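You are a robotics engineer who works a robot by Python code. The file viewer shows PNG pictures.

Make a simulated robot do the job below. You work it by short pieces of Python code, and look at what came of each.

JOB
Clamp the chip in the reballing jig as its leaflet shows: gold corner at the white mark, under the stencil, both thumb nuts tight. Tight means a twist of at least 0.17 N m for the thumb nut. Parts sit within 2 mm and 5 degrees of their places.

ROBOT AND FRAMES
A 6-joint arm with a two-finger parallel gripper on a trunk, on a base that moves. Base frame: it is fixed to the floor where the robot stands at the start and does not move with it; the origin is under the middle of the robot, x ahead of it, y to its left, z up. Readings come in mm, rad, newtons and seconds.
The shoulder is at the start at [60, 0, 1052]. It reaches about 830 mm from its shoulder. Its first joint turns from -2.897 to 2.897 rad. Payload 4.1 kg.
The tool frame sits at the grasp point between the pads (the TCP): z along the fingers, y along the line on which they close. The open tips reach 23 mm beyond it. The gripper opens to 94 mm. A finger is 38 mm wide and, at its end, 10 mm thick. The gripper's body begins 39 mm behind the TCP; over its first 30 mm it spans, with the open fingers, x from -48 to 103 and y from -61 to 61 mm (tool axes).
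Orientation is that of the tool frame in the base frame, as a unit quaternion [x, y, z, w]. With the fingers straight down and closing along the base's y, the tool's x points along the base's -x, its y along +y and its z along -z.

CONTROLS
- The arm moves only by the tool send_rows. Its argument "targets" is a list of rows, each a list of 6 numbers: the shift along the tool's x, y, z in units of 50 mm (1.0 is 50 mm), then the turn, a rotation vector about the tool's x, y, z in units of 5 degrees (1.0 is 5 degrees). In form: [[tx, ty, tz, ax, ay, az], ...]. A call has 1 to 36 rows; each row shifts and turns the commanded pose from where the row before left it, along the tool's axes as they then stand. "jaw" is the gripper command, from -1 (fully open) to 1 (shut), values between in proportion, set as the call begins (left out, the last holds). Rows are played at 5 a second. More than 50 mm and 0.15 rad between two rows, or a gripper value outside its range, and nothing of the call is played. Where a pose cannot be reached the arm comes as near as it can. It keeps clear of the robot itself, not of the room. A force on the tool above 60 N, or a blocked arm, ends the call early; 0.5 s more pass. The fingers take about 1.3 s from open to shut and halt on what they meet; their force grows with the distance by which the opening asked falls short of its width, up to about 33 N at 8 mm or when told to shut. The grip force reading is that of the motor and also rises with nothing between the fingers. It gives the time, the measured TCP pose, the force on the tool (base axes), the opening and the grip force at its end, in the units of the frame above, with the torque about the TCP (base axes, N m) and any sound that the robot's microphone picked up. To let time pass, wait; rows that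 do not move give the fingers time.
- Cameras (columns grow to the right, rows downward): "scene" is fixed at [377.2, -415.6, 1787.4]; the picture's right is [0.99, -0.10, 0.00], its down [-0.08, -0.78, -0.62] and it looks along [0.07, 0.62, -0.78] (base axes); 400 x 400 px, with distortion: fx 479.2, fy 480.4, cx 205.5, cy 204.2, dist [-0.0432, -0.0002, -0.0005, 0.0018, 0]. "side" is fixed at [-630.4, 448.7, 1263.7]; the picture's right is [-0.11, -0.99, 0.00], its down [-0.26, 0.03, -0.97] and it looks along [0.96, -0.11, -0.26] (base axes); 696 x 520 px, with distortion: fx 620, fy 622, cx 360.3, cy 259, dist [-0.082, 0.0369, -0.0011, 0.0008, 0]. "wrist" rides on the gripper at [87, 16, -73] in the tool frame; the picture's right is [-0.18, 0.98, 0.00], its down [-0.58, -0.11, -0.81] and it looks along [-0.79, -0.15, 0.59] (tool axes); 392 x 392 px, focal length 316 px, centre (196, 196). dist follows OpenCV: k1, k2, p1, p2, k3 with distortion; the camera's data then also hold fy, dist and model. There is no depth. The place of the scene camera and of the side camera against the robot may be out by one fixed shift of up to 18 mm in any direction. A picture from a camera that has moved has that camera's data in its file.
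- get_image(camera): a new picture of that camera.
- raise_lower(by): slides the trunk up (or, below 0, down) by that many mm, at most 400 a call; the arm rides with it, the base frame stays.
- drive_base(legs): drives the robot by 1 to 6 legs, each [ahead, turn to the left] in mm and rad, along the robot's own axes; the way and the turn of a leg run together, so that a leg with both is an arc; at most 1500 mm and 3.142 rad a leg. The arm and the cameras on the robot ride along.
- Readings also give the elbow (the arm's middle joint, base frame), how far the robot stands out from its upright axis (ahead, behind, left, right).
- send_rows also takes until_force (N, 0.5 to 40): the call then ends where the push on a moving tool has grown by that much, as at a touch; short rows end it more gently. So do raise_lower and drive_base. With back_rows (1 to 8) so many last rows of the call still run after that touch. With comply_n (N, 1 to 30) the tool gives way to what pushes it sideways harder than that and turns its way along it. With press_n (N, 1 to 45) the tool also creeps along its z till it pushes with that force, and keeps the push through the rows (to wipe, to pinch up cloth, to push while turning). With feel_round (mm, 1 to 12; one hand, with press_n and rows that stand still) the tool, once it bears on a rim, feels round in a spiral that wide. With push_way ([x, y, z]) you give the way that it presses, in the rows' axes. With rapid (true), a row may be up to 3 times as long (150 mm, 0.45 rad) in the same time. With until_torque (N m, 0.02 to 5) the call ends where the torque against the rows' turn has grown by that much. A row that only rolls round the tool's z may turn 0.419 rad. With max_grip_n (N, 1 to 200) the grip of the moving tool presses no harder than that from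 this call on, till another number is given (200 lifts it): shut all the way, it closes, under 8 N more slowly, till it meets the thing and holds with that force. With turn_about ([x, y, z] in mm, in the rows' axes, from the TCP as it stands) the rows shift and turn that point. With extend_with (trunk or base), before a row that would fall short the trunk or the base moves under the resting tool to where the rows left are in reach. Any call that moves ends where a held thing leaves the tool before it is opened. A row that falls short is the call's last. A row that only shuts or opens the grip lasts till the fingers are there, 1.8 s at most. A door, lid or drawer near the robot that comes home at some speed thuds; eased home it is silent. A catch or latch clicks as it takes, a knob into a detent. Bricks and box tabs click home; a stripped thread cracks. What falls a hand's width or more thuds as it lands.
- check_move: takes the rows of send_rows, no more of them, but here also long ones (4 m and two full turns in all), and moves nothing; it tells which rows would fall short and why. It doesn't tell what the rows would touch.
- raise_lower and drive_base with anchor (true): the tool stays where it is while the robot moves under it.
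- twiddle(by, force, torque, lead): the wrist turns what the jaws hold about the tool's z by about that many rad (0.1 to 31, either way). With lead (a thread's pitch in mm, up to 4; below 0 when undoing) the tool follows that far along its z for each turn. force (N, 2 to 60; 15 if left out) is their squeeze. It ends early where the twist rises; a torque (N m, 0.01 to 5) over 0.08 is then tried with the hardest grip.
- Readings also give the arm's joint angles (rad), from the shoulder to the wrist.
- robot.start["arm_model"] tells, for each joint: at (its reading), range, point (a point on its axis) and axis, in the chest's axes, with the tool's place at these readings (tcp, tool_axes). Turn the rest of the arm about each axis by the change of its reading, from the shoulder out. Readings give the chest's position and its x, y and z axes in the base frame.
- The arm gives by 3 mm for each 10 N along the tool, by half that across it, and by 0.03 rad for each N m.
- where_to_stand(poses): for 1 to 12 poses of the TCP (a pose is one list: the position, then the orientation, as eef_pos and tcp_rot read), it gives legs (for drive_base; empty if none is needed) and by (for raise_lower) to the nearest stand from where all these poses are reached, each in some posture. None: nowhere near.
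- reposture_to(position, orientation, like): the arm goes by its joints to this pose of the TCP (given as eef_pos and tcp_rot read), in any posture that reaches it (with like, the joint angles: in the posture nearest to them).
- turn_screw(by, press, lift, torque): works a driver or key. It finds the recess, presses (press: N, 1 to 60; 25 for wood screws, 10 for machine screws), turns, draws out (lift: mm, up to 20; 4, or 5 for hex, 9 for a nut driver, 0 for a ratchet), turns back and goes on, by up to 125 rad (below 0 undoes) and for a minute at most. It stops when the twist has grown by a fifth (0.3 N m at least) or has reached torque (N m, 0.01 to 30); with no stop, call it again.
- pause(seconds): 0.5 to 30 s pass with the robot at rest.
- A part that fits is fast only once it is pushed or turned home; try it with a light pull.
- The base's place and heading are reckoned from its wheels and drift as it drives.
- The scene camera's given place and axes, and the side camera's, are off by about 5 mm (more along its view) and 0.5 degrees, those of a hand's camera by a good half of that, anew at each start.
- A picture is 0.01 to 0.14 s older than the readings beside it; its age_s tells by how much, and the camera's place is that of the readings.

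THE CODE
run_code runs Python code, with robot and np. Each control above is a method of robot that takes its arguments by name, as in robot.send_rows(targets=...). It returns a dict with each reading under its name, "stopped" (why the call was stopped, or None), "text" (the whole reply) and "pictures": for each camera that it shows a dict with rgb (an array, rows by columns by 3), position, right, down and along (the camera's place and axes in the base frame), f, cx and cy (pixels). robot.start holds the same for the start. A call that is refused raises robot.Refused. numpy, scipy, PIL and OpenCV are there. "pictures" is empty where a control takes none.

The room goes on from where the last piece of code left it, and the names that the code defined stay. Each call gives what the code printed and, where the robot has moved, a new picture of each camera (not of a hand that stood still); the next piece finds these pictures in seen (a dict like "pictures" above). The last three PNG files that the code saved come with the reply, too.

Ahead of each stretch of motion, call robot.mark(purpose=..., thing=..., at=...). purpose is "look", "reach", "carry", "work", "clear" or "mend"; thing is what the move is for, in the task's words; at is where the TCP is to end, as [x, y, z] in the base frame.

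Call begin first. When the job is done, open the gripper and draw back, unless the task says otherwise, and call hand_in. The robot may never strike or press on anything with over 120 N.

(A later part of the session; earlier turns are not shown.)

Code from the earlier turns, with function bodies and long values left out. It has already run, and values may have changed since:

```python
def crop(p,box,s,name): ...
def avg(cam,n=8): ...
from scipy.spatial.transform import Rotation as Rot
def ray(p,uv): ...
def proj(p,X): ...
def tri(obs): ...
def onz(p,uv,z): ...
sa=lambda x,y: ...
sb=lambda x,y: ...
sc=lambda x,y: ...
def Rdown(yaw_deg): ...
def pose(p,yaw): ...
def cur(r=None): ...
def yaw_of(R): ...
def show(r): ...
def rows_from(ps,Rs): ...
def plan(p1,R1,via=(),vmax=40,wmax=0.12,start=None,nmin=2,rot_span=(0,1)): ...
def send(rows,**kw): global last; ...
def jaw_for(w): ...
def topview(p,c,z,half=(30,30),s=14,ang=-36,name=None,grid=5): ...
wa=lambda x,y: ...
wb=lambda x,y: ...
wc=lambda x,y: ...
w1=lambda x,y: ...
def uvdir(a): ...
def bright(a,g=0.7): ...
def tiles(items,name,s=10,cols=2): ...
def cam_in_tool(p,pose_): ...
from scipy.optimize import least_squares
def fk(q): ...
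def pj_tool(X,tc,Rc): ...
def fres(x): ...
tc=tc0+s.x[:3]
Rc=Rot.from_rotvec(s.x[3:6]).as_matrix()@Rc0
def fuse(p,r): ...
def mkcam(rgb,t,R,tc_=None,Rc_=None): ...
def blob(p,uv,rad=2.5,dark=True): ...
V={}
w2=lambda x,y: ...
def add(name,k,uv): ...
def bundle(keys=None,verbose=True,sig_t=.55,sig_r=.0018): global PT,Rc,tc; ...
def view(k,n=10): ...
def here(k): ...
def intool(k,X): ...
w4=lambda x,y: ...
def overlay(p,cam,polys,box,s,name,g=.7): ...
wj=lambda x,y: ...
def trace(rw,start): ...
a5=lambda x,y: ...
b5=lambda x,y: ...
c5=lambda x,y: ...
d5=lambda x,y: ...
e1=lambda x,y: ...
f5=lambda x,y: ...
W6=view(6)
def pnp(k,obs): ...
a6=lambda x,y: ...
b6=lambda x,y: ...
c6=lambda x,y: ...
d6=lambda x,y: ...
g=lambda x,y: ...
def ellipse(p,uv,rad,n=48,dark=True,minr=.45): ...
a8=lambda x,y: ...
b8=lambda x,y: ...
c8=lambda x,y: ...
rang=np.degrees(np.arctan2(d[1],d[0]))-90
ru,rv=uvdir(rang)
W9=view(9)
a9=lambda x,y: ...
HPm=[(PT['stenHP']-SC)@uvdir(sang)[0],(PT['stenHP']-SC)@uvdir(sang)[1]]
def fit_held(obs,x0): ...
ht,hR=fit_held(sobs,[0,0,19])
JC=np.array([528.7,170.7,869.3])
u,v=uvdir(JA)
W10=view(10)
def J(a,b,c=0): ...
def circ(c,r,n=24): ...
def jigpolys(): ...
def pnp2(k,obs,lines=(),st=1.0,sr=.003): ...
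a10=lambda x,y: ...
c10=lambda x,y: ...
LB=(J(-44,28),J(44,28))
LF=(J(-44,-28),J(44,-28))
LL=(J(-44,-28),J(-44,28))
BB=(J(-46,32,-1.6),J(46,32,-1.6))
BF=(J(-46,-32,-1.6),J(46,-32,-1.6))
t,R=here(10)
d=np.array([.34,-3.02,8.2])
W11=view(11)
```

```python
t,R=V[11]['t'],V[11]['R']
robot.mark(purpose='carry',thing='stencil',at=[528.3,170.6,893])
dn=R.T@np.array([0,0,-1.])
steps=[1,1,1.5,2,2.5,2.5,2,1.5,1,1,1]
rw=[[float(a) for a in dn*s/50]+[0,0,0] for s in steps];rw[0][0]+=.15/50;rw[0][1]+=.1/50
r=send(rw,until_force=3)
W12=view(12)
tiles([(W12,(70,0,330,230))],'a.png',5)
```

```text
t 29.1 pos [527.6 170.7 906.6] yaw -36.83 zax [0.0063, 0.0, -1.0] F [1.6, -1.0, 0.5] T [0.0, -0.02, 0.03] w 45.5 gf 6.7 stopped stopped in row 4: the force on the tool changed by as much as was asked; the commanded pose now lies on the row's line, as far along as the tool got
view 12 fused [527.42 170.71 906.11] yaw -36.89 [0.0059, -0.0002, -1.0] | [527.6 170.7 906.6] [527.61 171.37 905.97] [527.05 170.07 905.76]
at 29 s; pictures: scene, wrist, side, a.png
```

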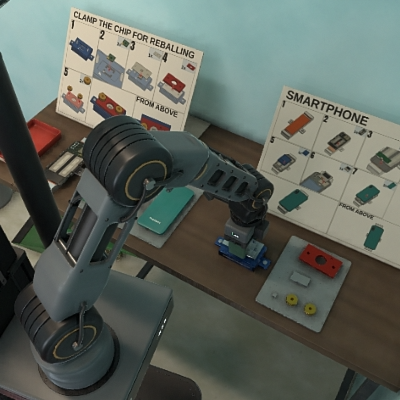

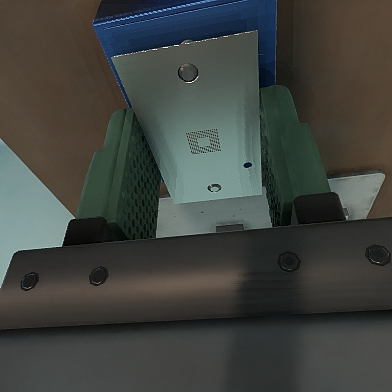

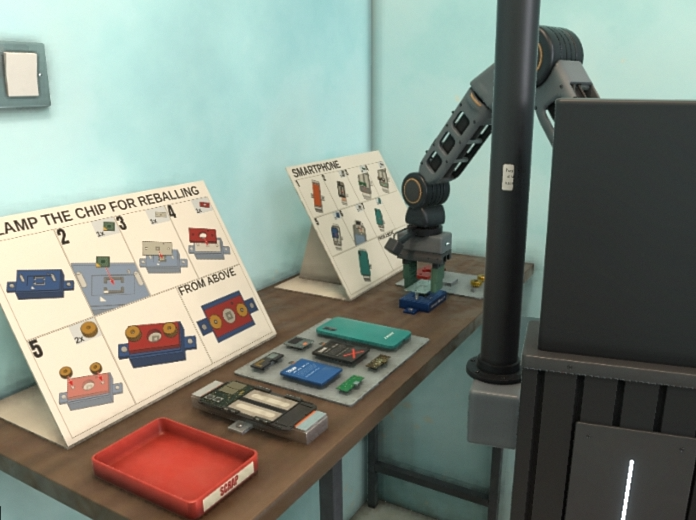

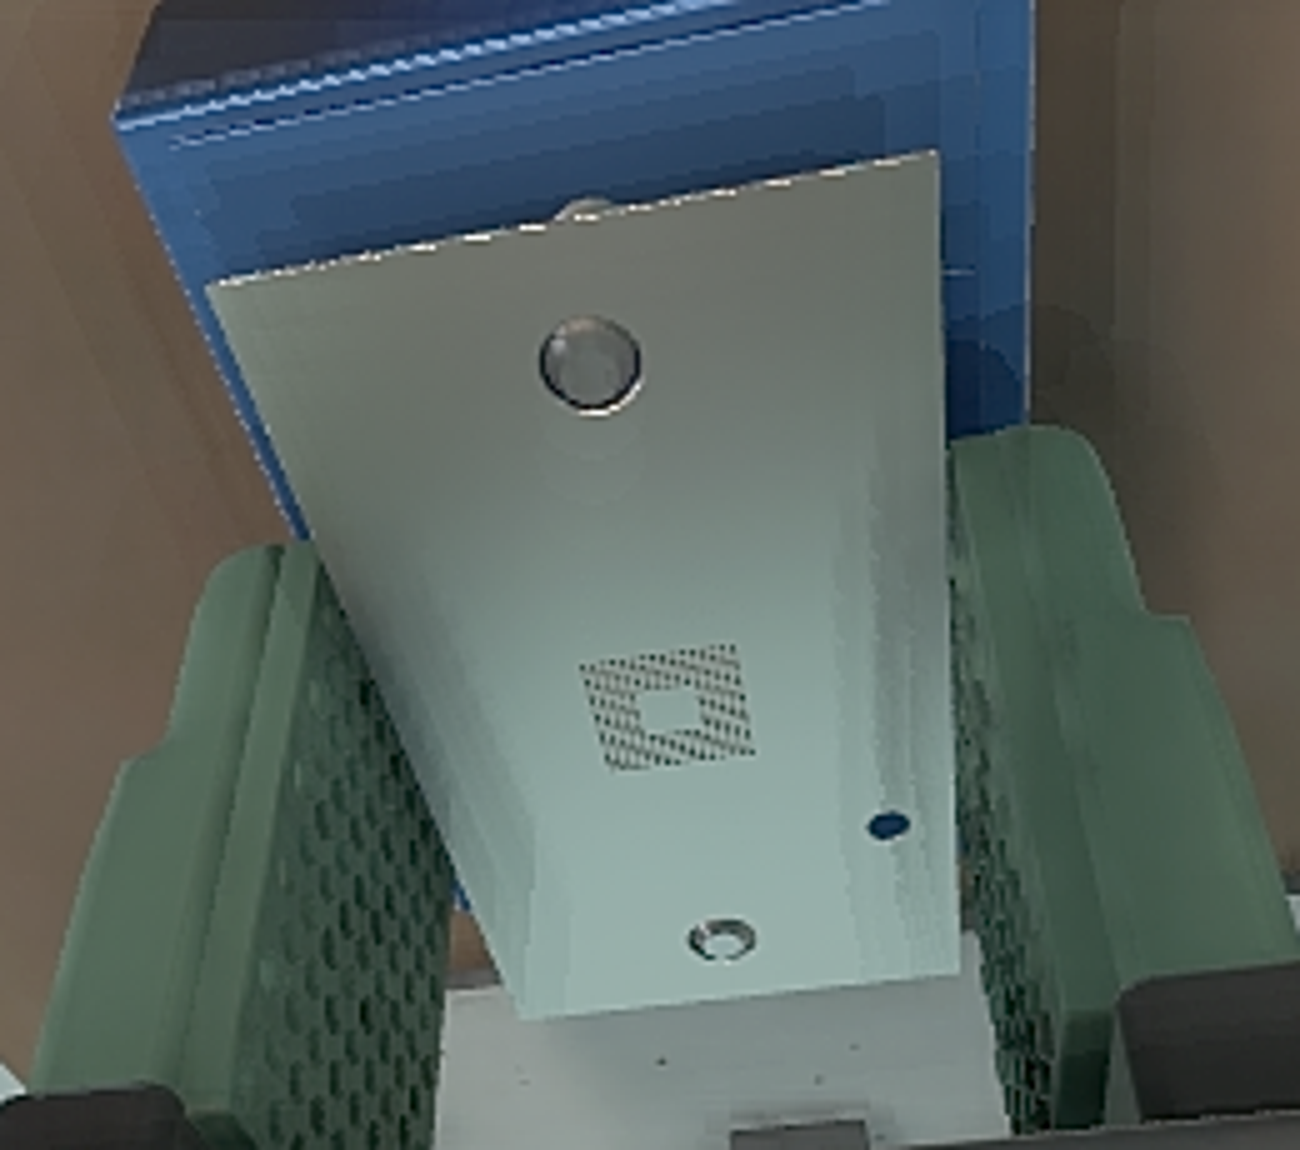

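```python
r=robot.pause(seconds=0.6);print(r['wrist_force'],r['ft_torque'],np.array(r['wrist_force'])@u,np.array(r['wrist_force'])@v)
tiles([(W11,(173,57,203,87)),(W12,(173,57,203,87)),(W11,(199,173,229,203)),(W12,(199,173,229,203))],'a.png',20)
for z in (18,18.5,19,19.5,20): print(z,onz(mkcam(None,np.zeros(3),np.eye(3)),a9(594,370),z))
```

```text
[1.2, -0.5, 1.5] [-0.04, -0.06, 0.0] 1.2598317028474506 0.3206619411475155
18 [31.76  0.08 18.  ]
18.5 [31.45  0.   18.5 ]
19 [31.14 -0.07 19.  ]
19.5 [30.83 -0.14 19.5 ]
20 [30.52 -0.21 20.  ]
at 30 s; pictures: scene, wrist, side, a.png
```

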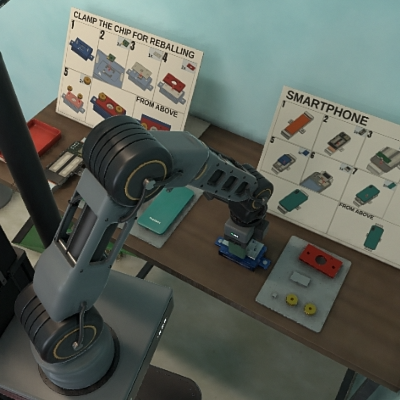

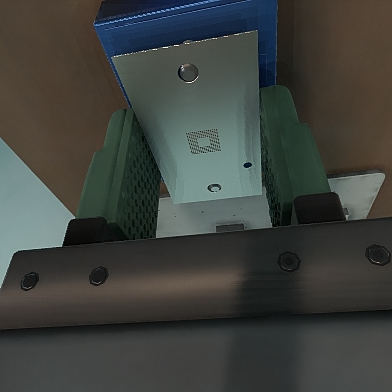

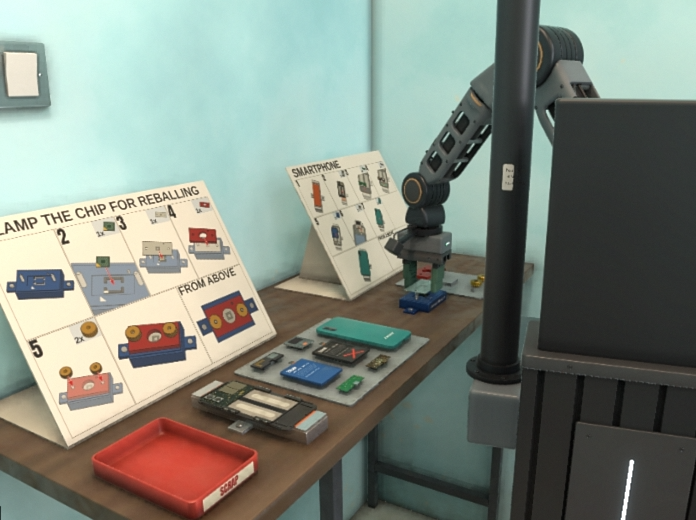

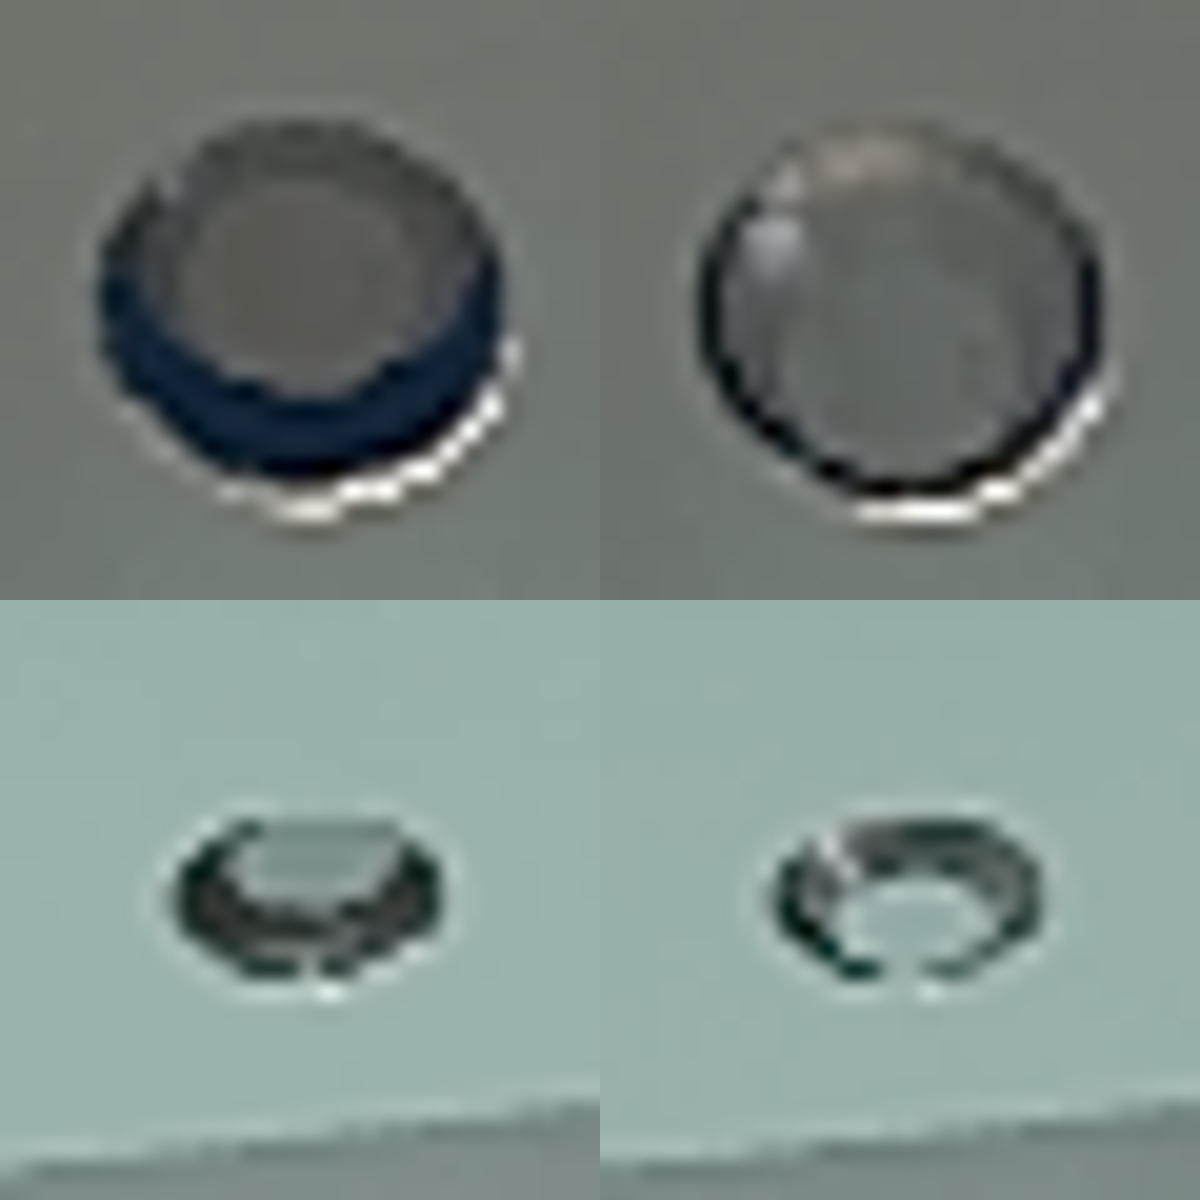

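```python
steps=[.2,1,1.5,2,2.5,2.5,2,1.5,1,1,1]
rw=[[float(a) for a in dn*s/50]+[0,0,0] for s in steps];rw[0][0]-=.5/50
r=send(rw,until_force=5)
W13=view(13)
tiles([(W13,(70,0,330,230))],'a.png',5)
```

```text
t 31.2 pos [527.5 170.1 904.9] yaw -36.72 zax [0.0019, -0.0006, -1.0] F [0.8, 0.1, -0.2] T [0.04, -0.01, -0.04] w 45.6 gf 6.4 stopped stopped in row 5: the force on the tool changed by as much as was asked; the commanded pose now lies on the row's line, as far along as the tool got
view 13 fused [527.63 170.5  905.46] yaw -36.82 [0.0041, -0.0002, -1.0] | [527.5 170.1 904.9] [528.36 171.04 905.76] [527.04 170.34 905.73]
at 31 s; pictures: scene, wrist, side, a.png
```

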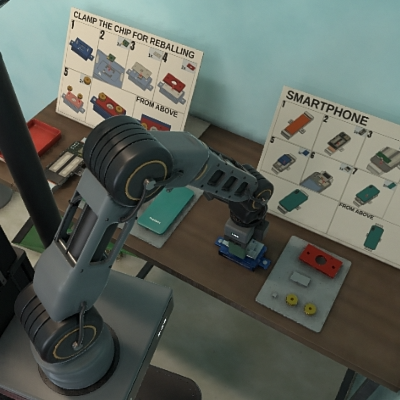

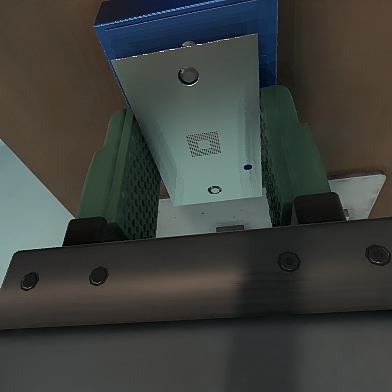

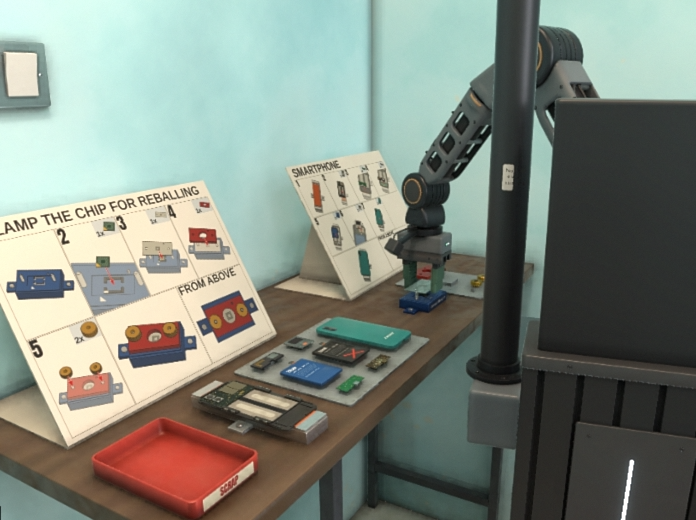

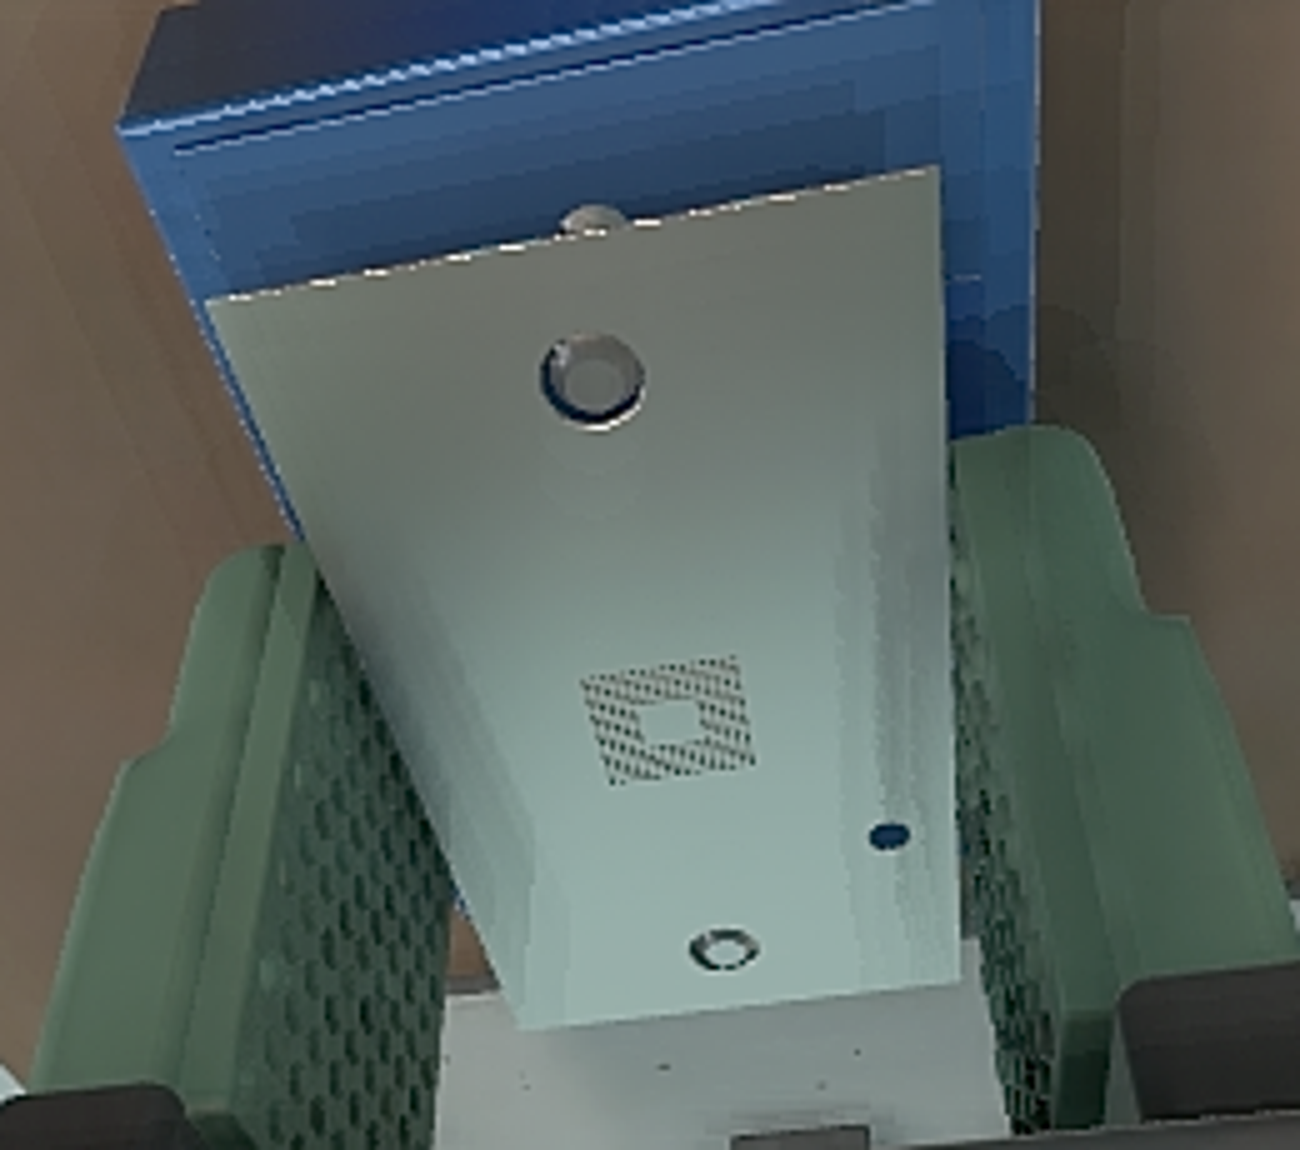

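```python
W13=view(13,16)
tiles([(W13,(173,60,203,90)),(W13,(199,175,229,205))],'a.png',24)
sobs=[((-42,-23),a9(204,302)),((-42,23),a9(940,166)),((42,-23),a9(521,1030)),((42,23),a9(962,982)),((-32,0),a9(593,381)),((32,0),a9(724,950)),(HPm,a9(889,837)),((0,0),a9(669,721))]
ht,hR=fit_held(sobs,[0,0,19])
print(ht+hR@[32,0,0],ht+hR@[-32,0,0])
tiles([(W13,(85,0,285,75))],'b.png',7)
```

```text
view 13 fused [527.63 170.5  905.46] yaw -36.82 [0.0041, -0.0002, -1.0] | [527.5 170.1 904.9] [528.36 171.04 905.76] [527.04 170.34 905.73]
held at [-0.45 -0.17 17.51] rot deg [0.27 0.55 0.15] res [-0.01  0.01 -0.04  0.13 -0.1   0.07 -0.11  0.01 -0.16 -0.15 -0.13 -0.03  0.23 -0.07  0.33  0.01]
[31.55 -0.08 17.2 ] [-32.45  -0.25  17.82]
at 31 s; pictures: a.png, b.png
```

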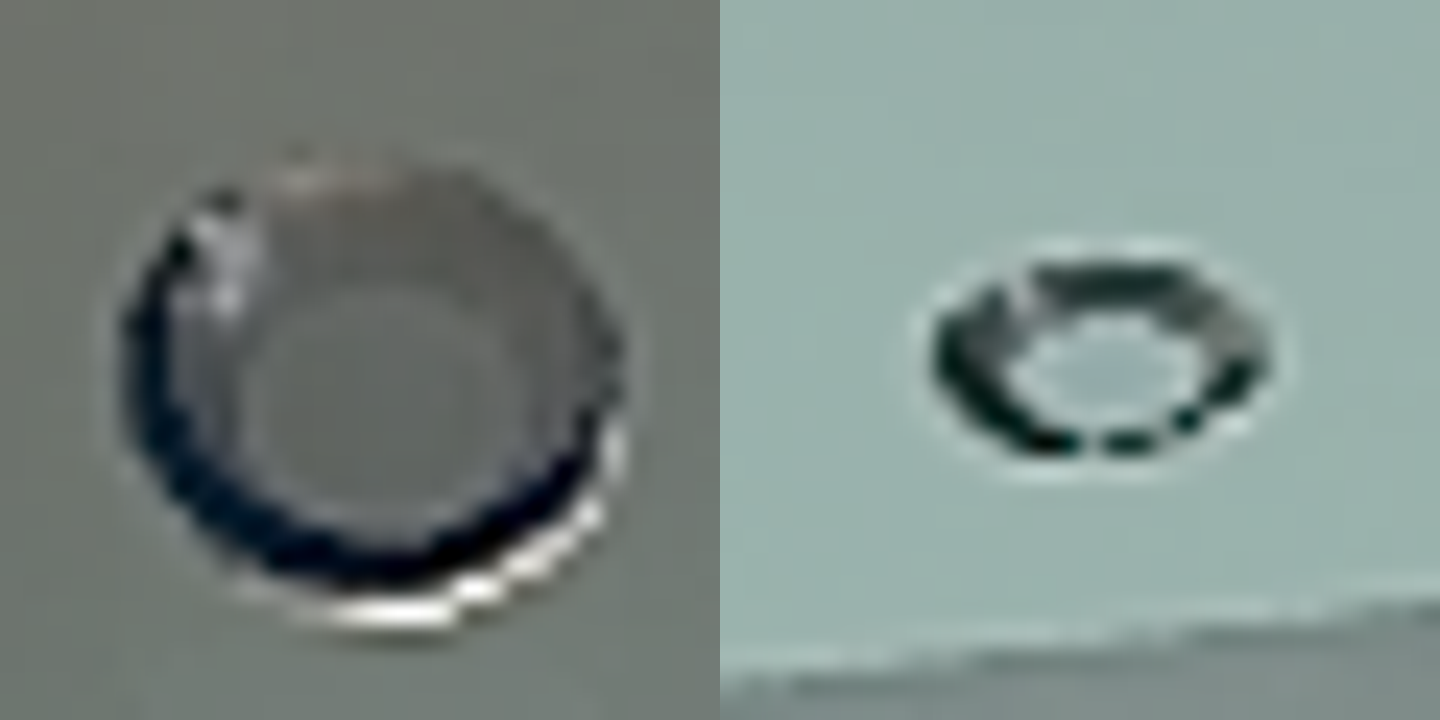

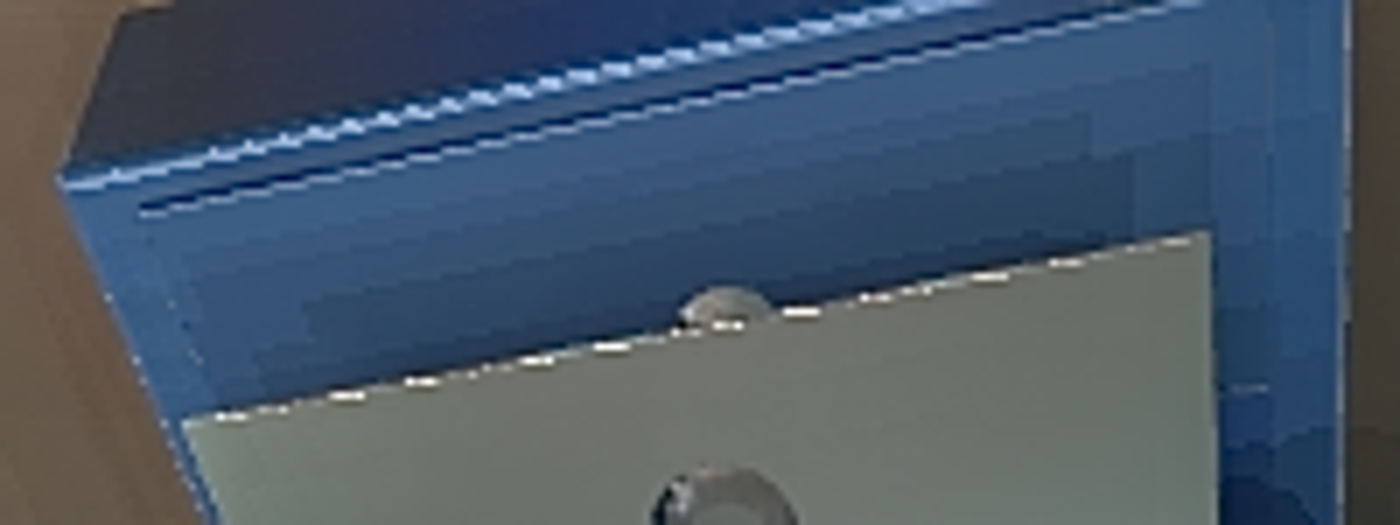

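```python
robot.mark(purpose='carry',thing='stencil',at=[528.0,170.7,893])
r=send([[0]*6]*3,jaw=1,max_grip_n=22,press_n=5,feel_round=1.5)
print(r['text'])
W14=view(14)
tiles([(W14,(70,0,330,230))],'a.png',5)
```

```text
t 49.9 pos [529.3 169.5 892.3] yaw -34.91 zax [0.0, 0.0, -1.0] F [0.4, 0.0, 2.5] T [-0.11, 0.04, -0.73] w 45.5 gf 18.7 stopped None
time: 49.9
eef_pos: [529.3, 169.5, 892.3]
tcp_rot: [0.3, 0.954, 0.0, 0.0]
wrist_force: [0.4, 0.0, 2.5]
mean force: [1.78, -0.48, 4.23]
ft_torque: [-0.11, 0.04, -0.73]
width: 45.5
finger_force: 18.7
joint angles: [-0.997, 0.497, 0.0, 1.965, 0.0, 0.679, 1.162]
elbow: [322.3, 45.2, 1308.1]
joints allow a turn about the tool's z of: [1.745, -4.189]
the tool went since the first touch: [1.0, -0.7, 0.0]
trunk travel left (down, up): [-482.0, 108.0]
robot x, y, heading: [118.6, -27.1, -0.443]
stands out: [343.0, 261.0, 410.0, 268.0]
chest position: [115.9, -25.7, 1052.4]
chest axes: [[0.9033, -0.4289, 0.0002], [0.4289, 0.9033, 0.0], [-0.0002, 0.0001, 1.0]]
view 14 fused [529.17 169.85 892.99] yaw -34.88 [0.0005, -0.0003, -1.0] | [529.3 169.5 892.3] [530.25 170.4  893.25] [527.96 169.65 893.42]
at 50 s; pictures: scene, wrist, side, a.png
```

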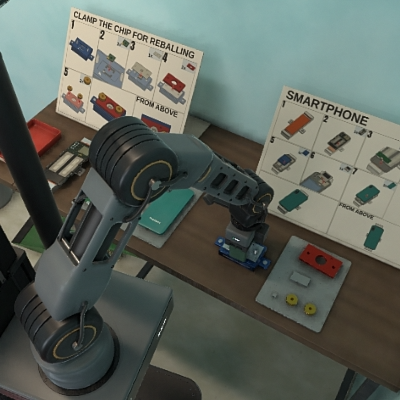

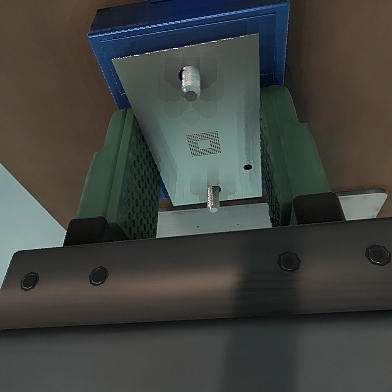

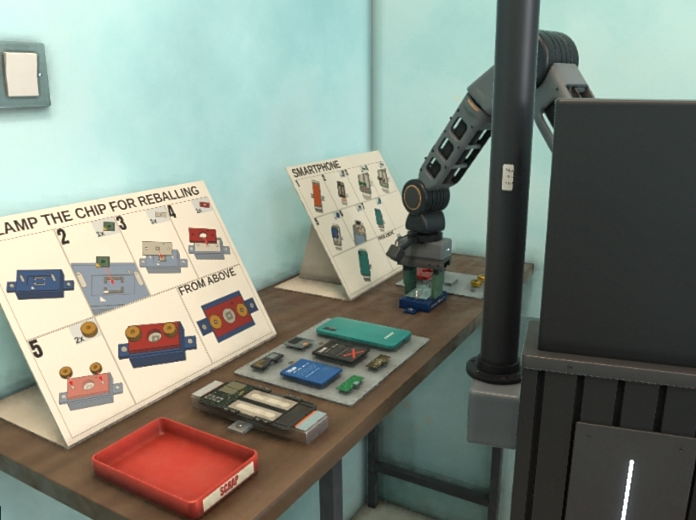

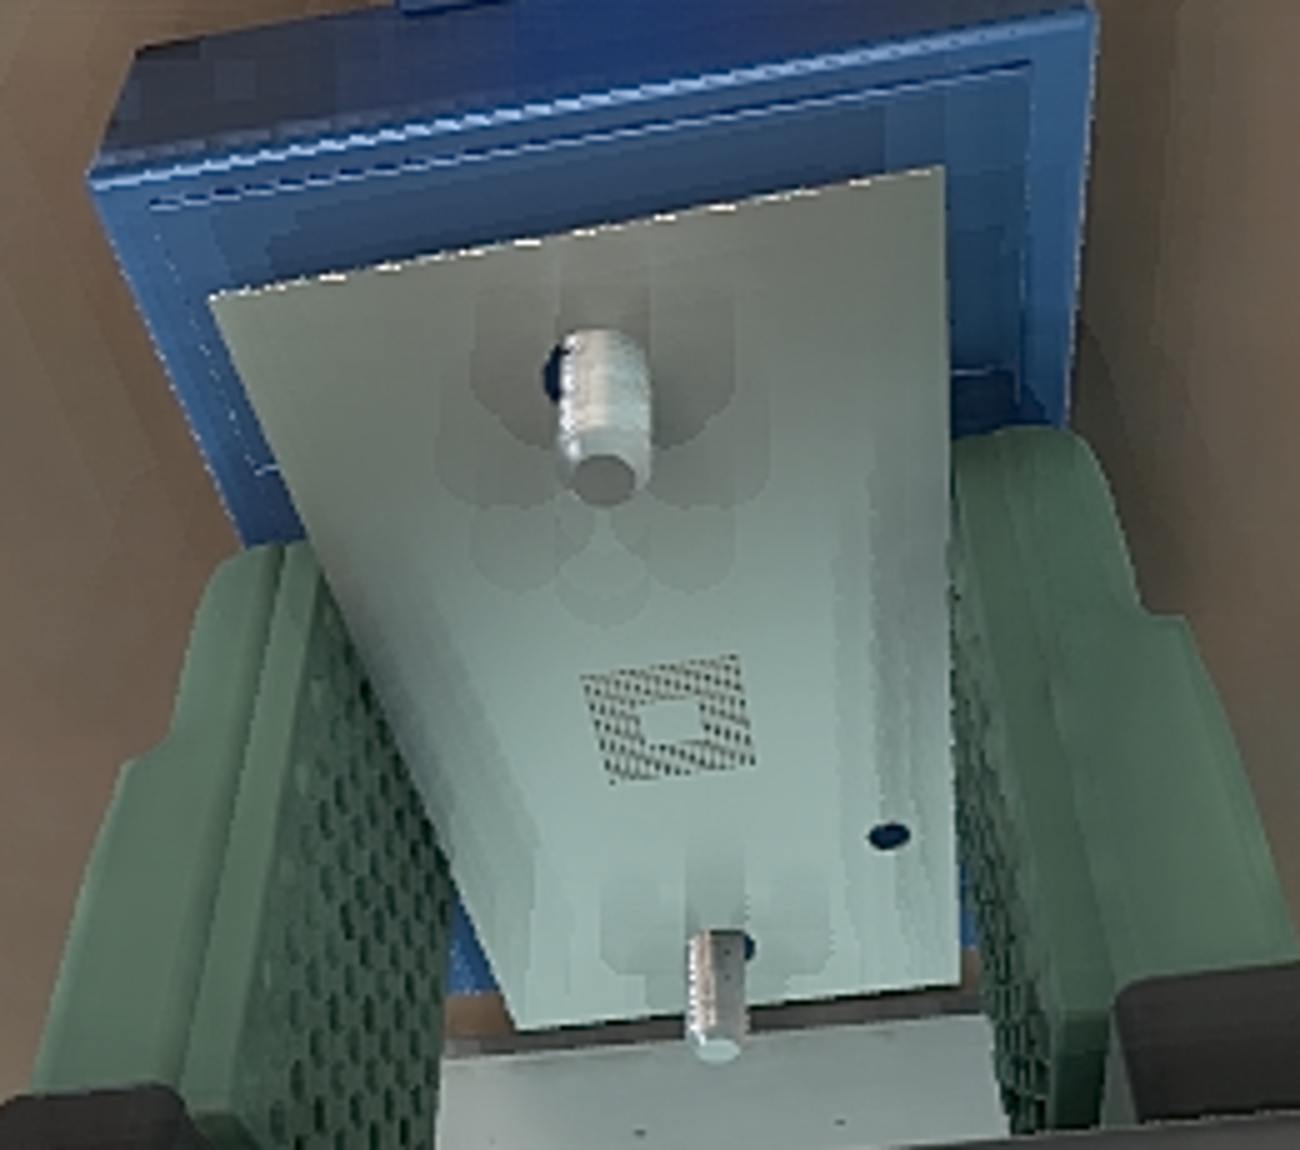

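```python
robot.mark(purpose='carry',thing='stencil',at=[528.5,170.5,893])
r=send([[.7/50,0,-.3/50,0,0,2.6/5],[0]*6])
robot.mark(purpose='clear',thing='stencil',at=[528.5,170.5,893])
r=send([[0]*6]*3,jaw=jaw_for(54))
W15=view(15)
tiles([(W15,(70,0,330,230))],'a.png',5)
```

```text
t 50.6 pos [528.8 169.6 892.3] yaw -37.09 zax [0.0019, -0.0006, -1.0] F [0.2, -0.5, 4.7] T [-0.07, 0.09, 0.11] w 45.5 gf 18.6 stopped None
t 51.7 pos [528.8 169.9 892.8] yaw -37.20 zax [0.0, 0.0, -1.0] F [1.0, 0.3, 2.7] T [-0.09, 0.05, -0.02] w 54.1 gf 0.0 stopped None
view 15 fused [528.23 170.29 893.02] yaw -37.23 [0.0011, 0.0, -1.0] | [528.8 169.9 892.8] [528.38 171.63 892.97] [527.5  169.33 893.3 ]
at 52 s; pictures: scene, wrist, side, a.png
```

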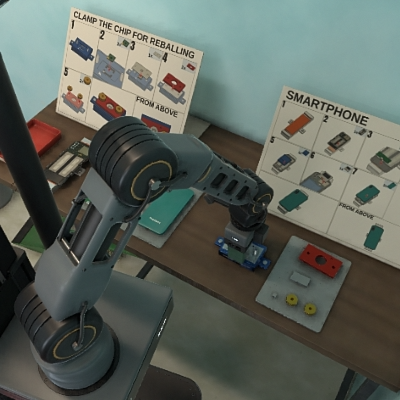

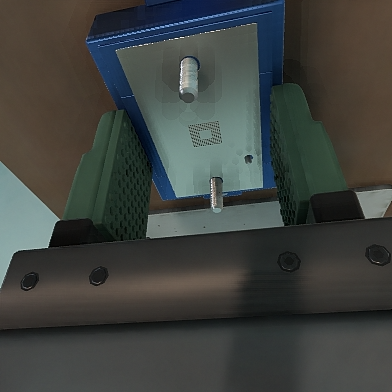

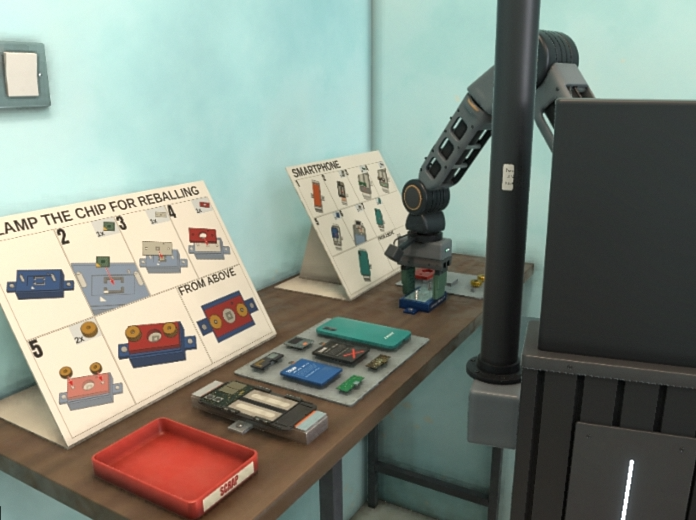

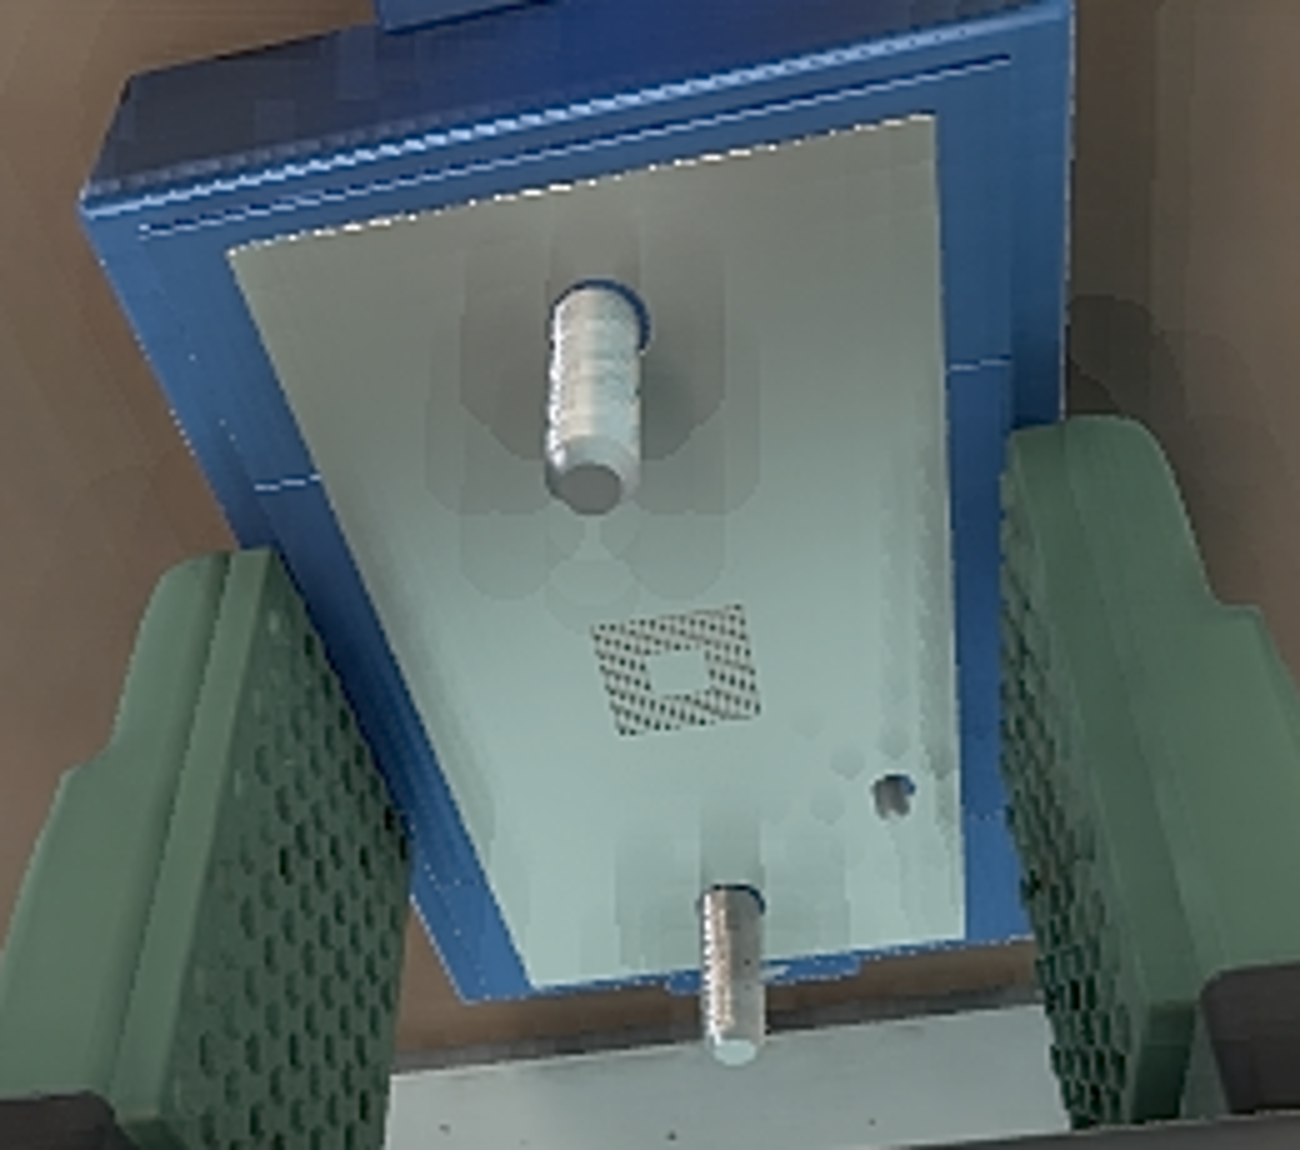

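```python
sobs=[((-42,-23),a9(228,254)),((-42,23),a9(936,116)),((42,-23),a9(532,987)),((42,23),a9(966,934)),((0,0),a9(676,670))]
st,sR=fit_held(sobs,[0,0,23])
pnp2(15,[(J(-44,-28),a9(141,238)),(J(-44,28),a9(1011,63)),(J(-24,-28),a9(256,490)),(J(-24,28),a9(1008,362)),(J(-32,0,17.8),a9(592,489)),(J(32,0,17.8),a9(735,1051))])
t,R=here(15);print('stencil top in jig frame',[(np.round((t+R@(st+sR@[-a,b,0])-JC)@np.array([u,v,[0,0,1]]).T,2)) for a,b in [(0,0),(-42,-23),(-42,23),(42,-23),(42,23)]])
camT=mkcam(None,np.zeros(3),np.eye(3))
# red plate
print([ (n,PT[n]) for n in ['redFL','redBL','redHL']])
topview(V[8]['cam'],PT['redHL']+20*ru,867.7,(50,35),10,ang=rang,name='a.png')
topview(V[1]['cam'],PT['redHL']+20*ru,867.7,(50,35),10,ang=rang,name='b.png')
```

```text
held at [-0.65  0.55 23.57] rot deg [ 0.38  0.39 -0.22] res [-0.1   0.04 -0.08 -0.15  0.1  -0.17 -0.4   0.14  0.49  0.17]
pnp 15 [527.93 171.01 893.16] sd [0.08 0.09 0.15] yaw -37.24 [0.0001, 0.0012, -1.0] res px [-0.17 -0.06 -0.19  0.3  -0.05 -0.03  0.46 -0.17  0.06 -0.01  0.02 -0.08]
stencil top in jig frame [array([-0.16,  0.36,  0.3 ]), array([-42.21, -22.55,   0.74]), array([-42.11,  23.45,   0.48]), array([ 41.79, -22.74,   0.11]), array([41.89, 23.26, -0.14])]
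[('redFL', array([651.16, 133.85, 867.59])), ('redBL', array([682.9 , 169.18, 867.58])), ('redHL', array([675.99, 143.4 , 867.59]))]
at 52 s; pictures: a.png, b.png
```

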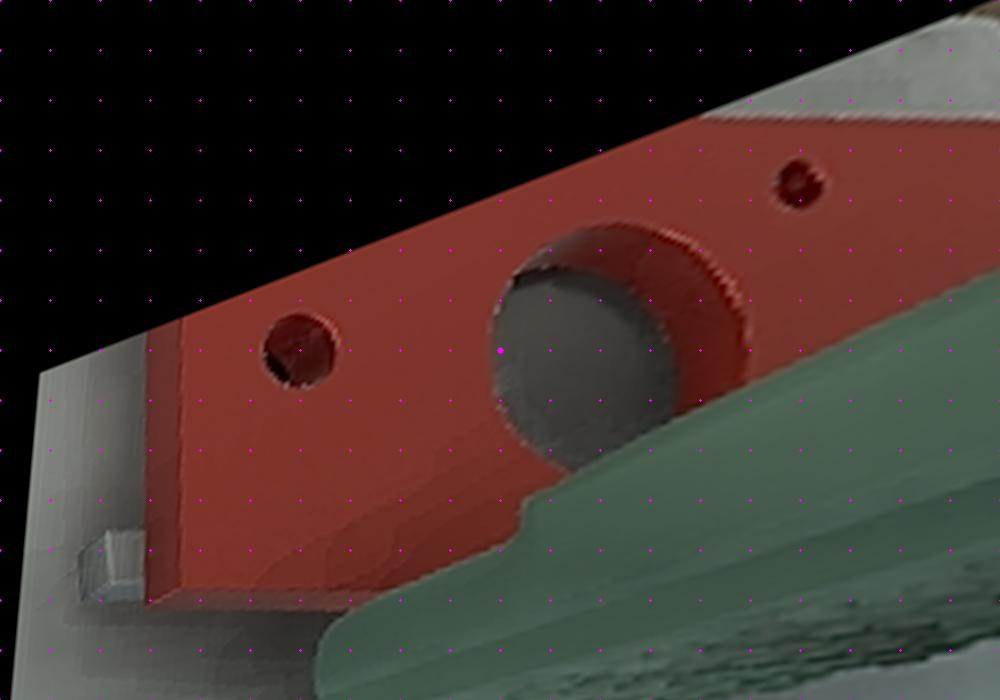

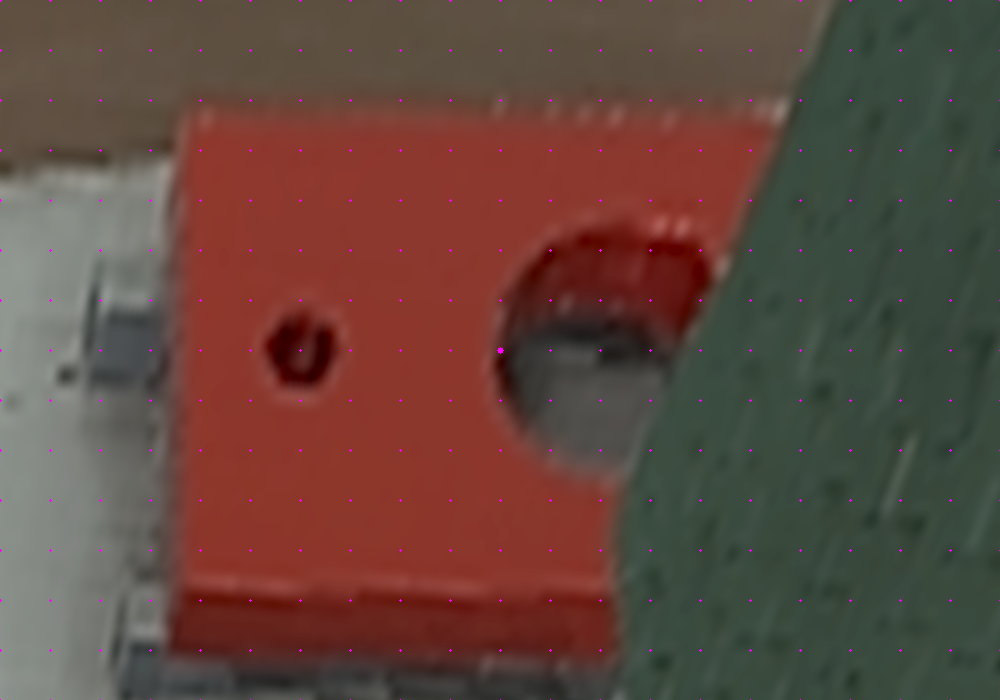

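```python
RA=-42.4;ru,rv=uvdir(RA);RC=PT['redHL']+32*ru;RC[2]=867.7
t,R=here(15);tgt=RC+[0,0,23.9+10]
robot.mark(purpose='reach',thing='red plate',at=tgt.tolist())
rw=plan(tgt,Rdown(RA),via=[t+[0,0,45],t+[0,0,60],tgt+[0,0,55]],start=(t,R),vmax=28);print(tgt,len(rw));print(trace(rw,(t,R))[0])
print(robot.check_move(targets=rw)['text'])
r=send(rw+[[0]*6],jaw=jaw_for(60))
W16=view(16)
tiles([(W16,(70,0,330,230))],'a.png',5)
```

```text
[699.62 121.82 901.6 ] 11
[[527.93 171.01 893.16]
 [528.09 170.96 903.81]
 [531.34 170.03 919.97]
 [545.77 165.9  934.46]
 [568.31 159.44 941.57]
 [593.74 152.15 943.98]
 [619.91 144.66 943.16]
 [645.22 137.4  939.55]
 [668.02 130.87 933.18]
 [686.32 125.63 923.8 ]
 [697.17 122.52 911.83]
 [699.62 121.82 901.6 ]]
every row is in reach
t 54.3 pos [700.7 119.7 898.8] yaw -42.45 zax [-0.0037, 0.0014, -1.0] F [-0.7, 0.6, -0.9] T [0.0, -0.01, 0.0] w 60.5 gf 0.0 stopped None
view 16 fused [701.14 120.28 899.65] yaw -42.43 [-0.0037, 0.0002, -1.0] | [700.7 119.7 898.8] [702.45 121.01 899.89] [700.28 120.15 900.27]
at 54 s; pictures: scene, wrist, side, a.png
```

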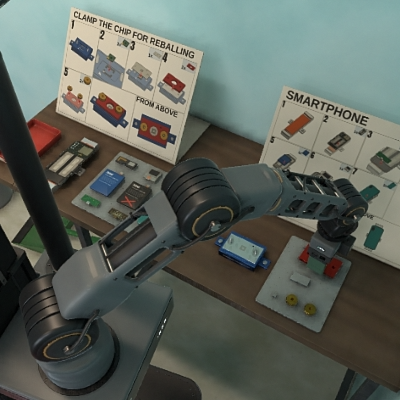

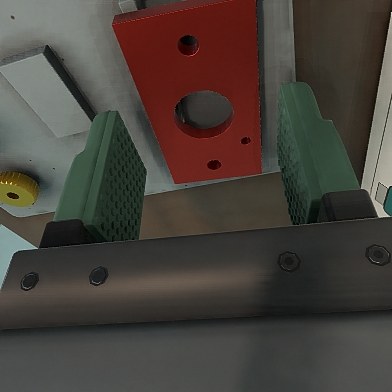

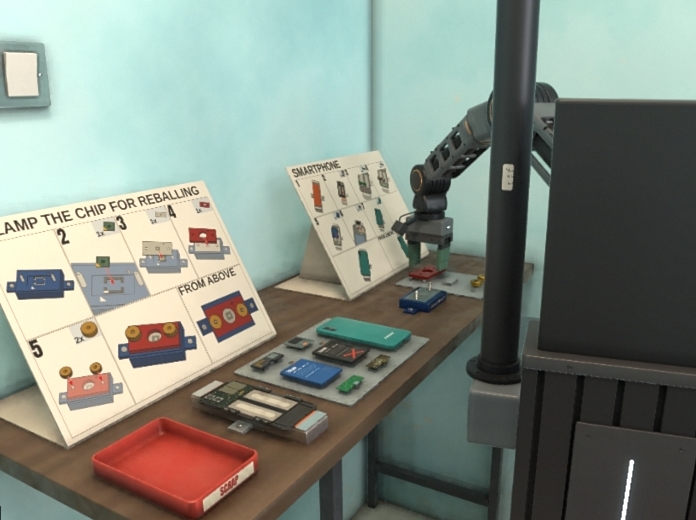

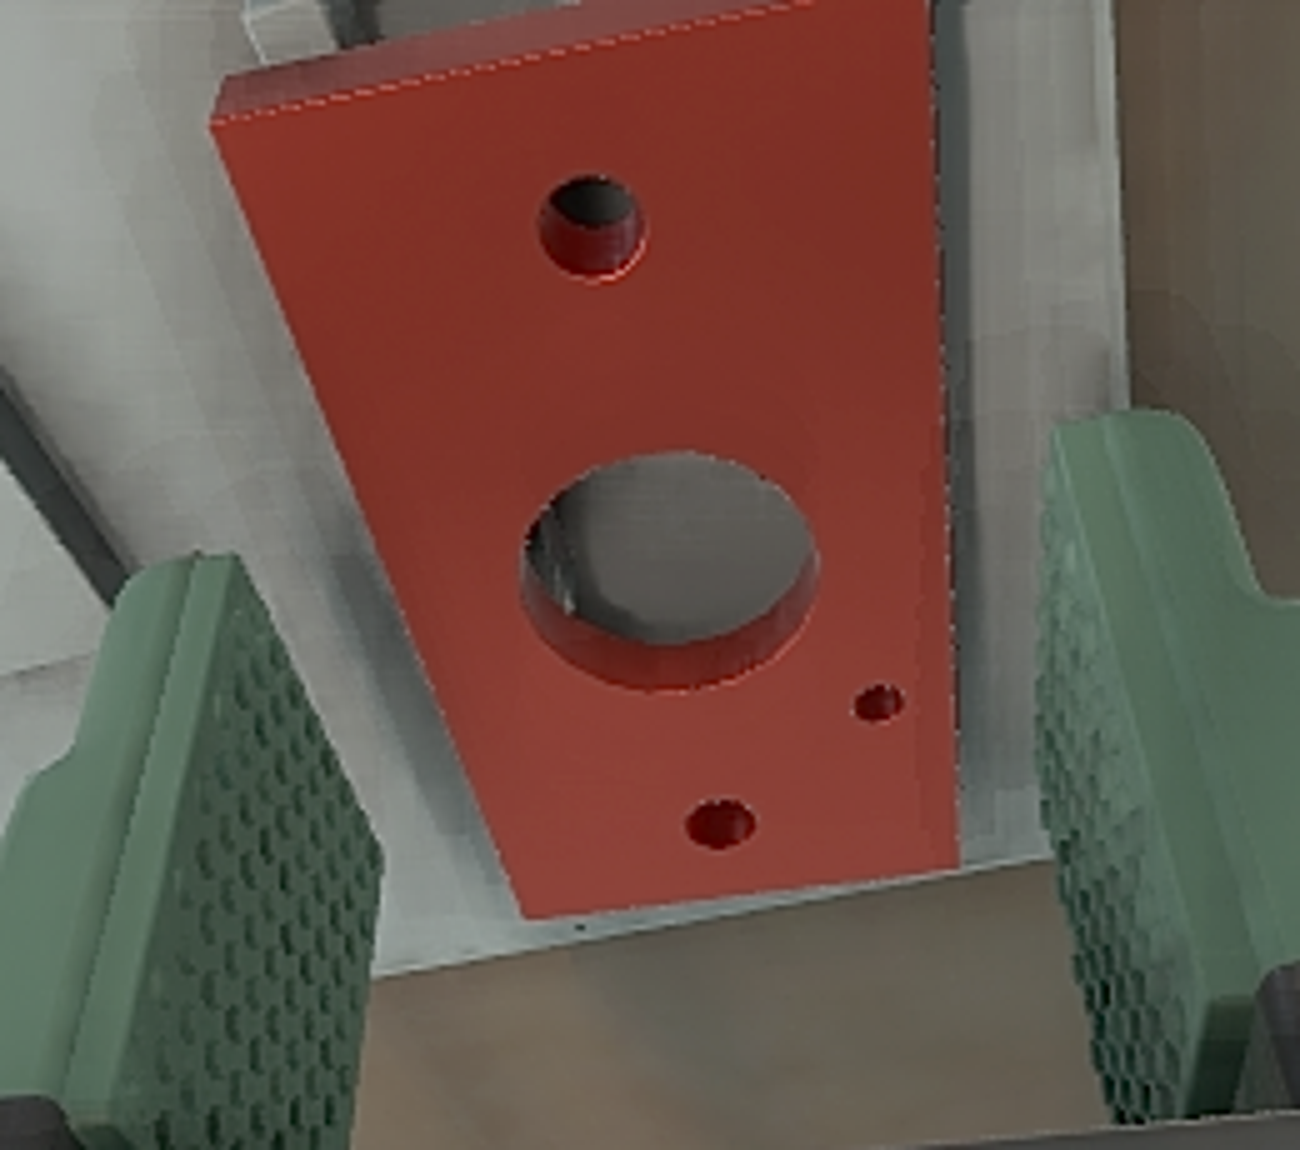

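```python
robs=[((-44,-24),a9(209,125)),((44,-24),a9(525,919)),((44,24),a9(960,866)),((-32,0),a9(593,229)),((32,0),a9(720,824)),((18,17),a9(878,703))]
rt,rR=fit_held(robs,[0,0,33])
print('bottom corner', [ (z,pj_tool(rt+rR@[44,-24,z],tc,Rc)[0]) for z in (7,8,9)],a9(226,76))
rv_=np.degrees(Rot.from_matrix(rR).as_rotvec())
```

```text
held at [ 1.2   0.19 33.12] rot deg [-0.04  0.03 -0.21] res [-0.04 -0.02 -0.18  0.16 -0.1   0.34 -0.    0.14  0.3  -0.41  0.02 -0.22]
bottom corner [(7, array([114.94,  15.28])), (8, array([115.37,  13.96])), (9, array([115.8 ,  12.64]))] (115.2, 15.2)
at 54 s; pictures: none, as the robot has not moved
```

```python
t,R=V[16]['t'],V[16]['R'];d=np.array([1.2,.2,14.8])
robot.mark(purpose='reach',thing='red plate',at=(t+R@d).tolist())
r=send([[d[0]*.5/50,d[1]*.5/50,d[2]*.3/50,0,0,-.2/5],[d[0]*.5/50,d[1]*.5/50,d[2]*.45/50,0,0,0],[0,0,d[2]*.25/50,0,0,0]],until_force=5)
if not r['stopped']:
    r=send([[0]*6],jaw=1,max_grip_n=25)
W17=view(17)
tiles([(W17,(70,0,330,230))],'a.png',5)
```

```text
t 55.3 pos [699.3 122.3 885.3] yaw -42.45 zax [-0.0019, 0.0007, -1.0] F [-0.6, 0.3, -0.1] T [-0.03, 0.03, -0.02] w 60.5 gf 0.0 stopped None
t 56.3 pos [699.3 122.6 885.2] yaw -41.94 zax [-0.0019, 0.0007, -1.0] F [-0.3, 0.9, 0.6] T [0.02, 0.01, 0.01] w 47.7 gf 22.3 stopped None
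view 17 fused [699.75 122.45 885.63] yaw -42.03 [-0.0013, 0.0005, -1.0] | [699.3 122.6 885.2] [701.11 122.2  886.2 ] [698.85 122.55 885.49]
at 56 s; pictures: scene, wrist, side, a.png
```

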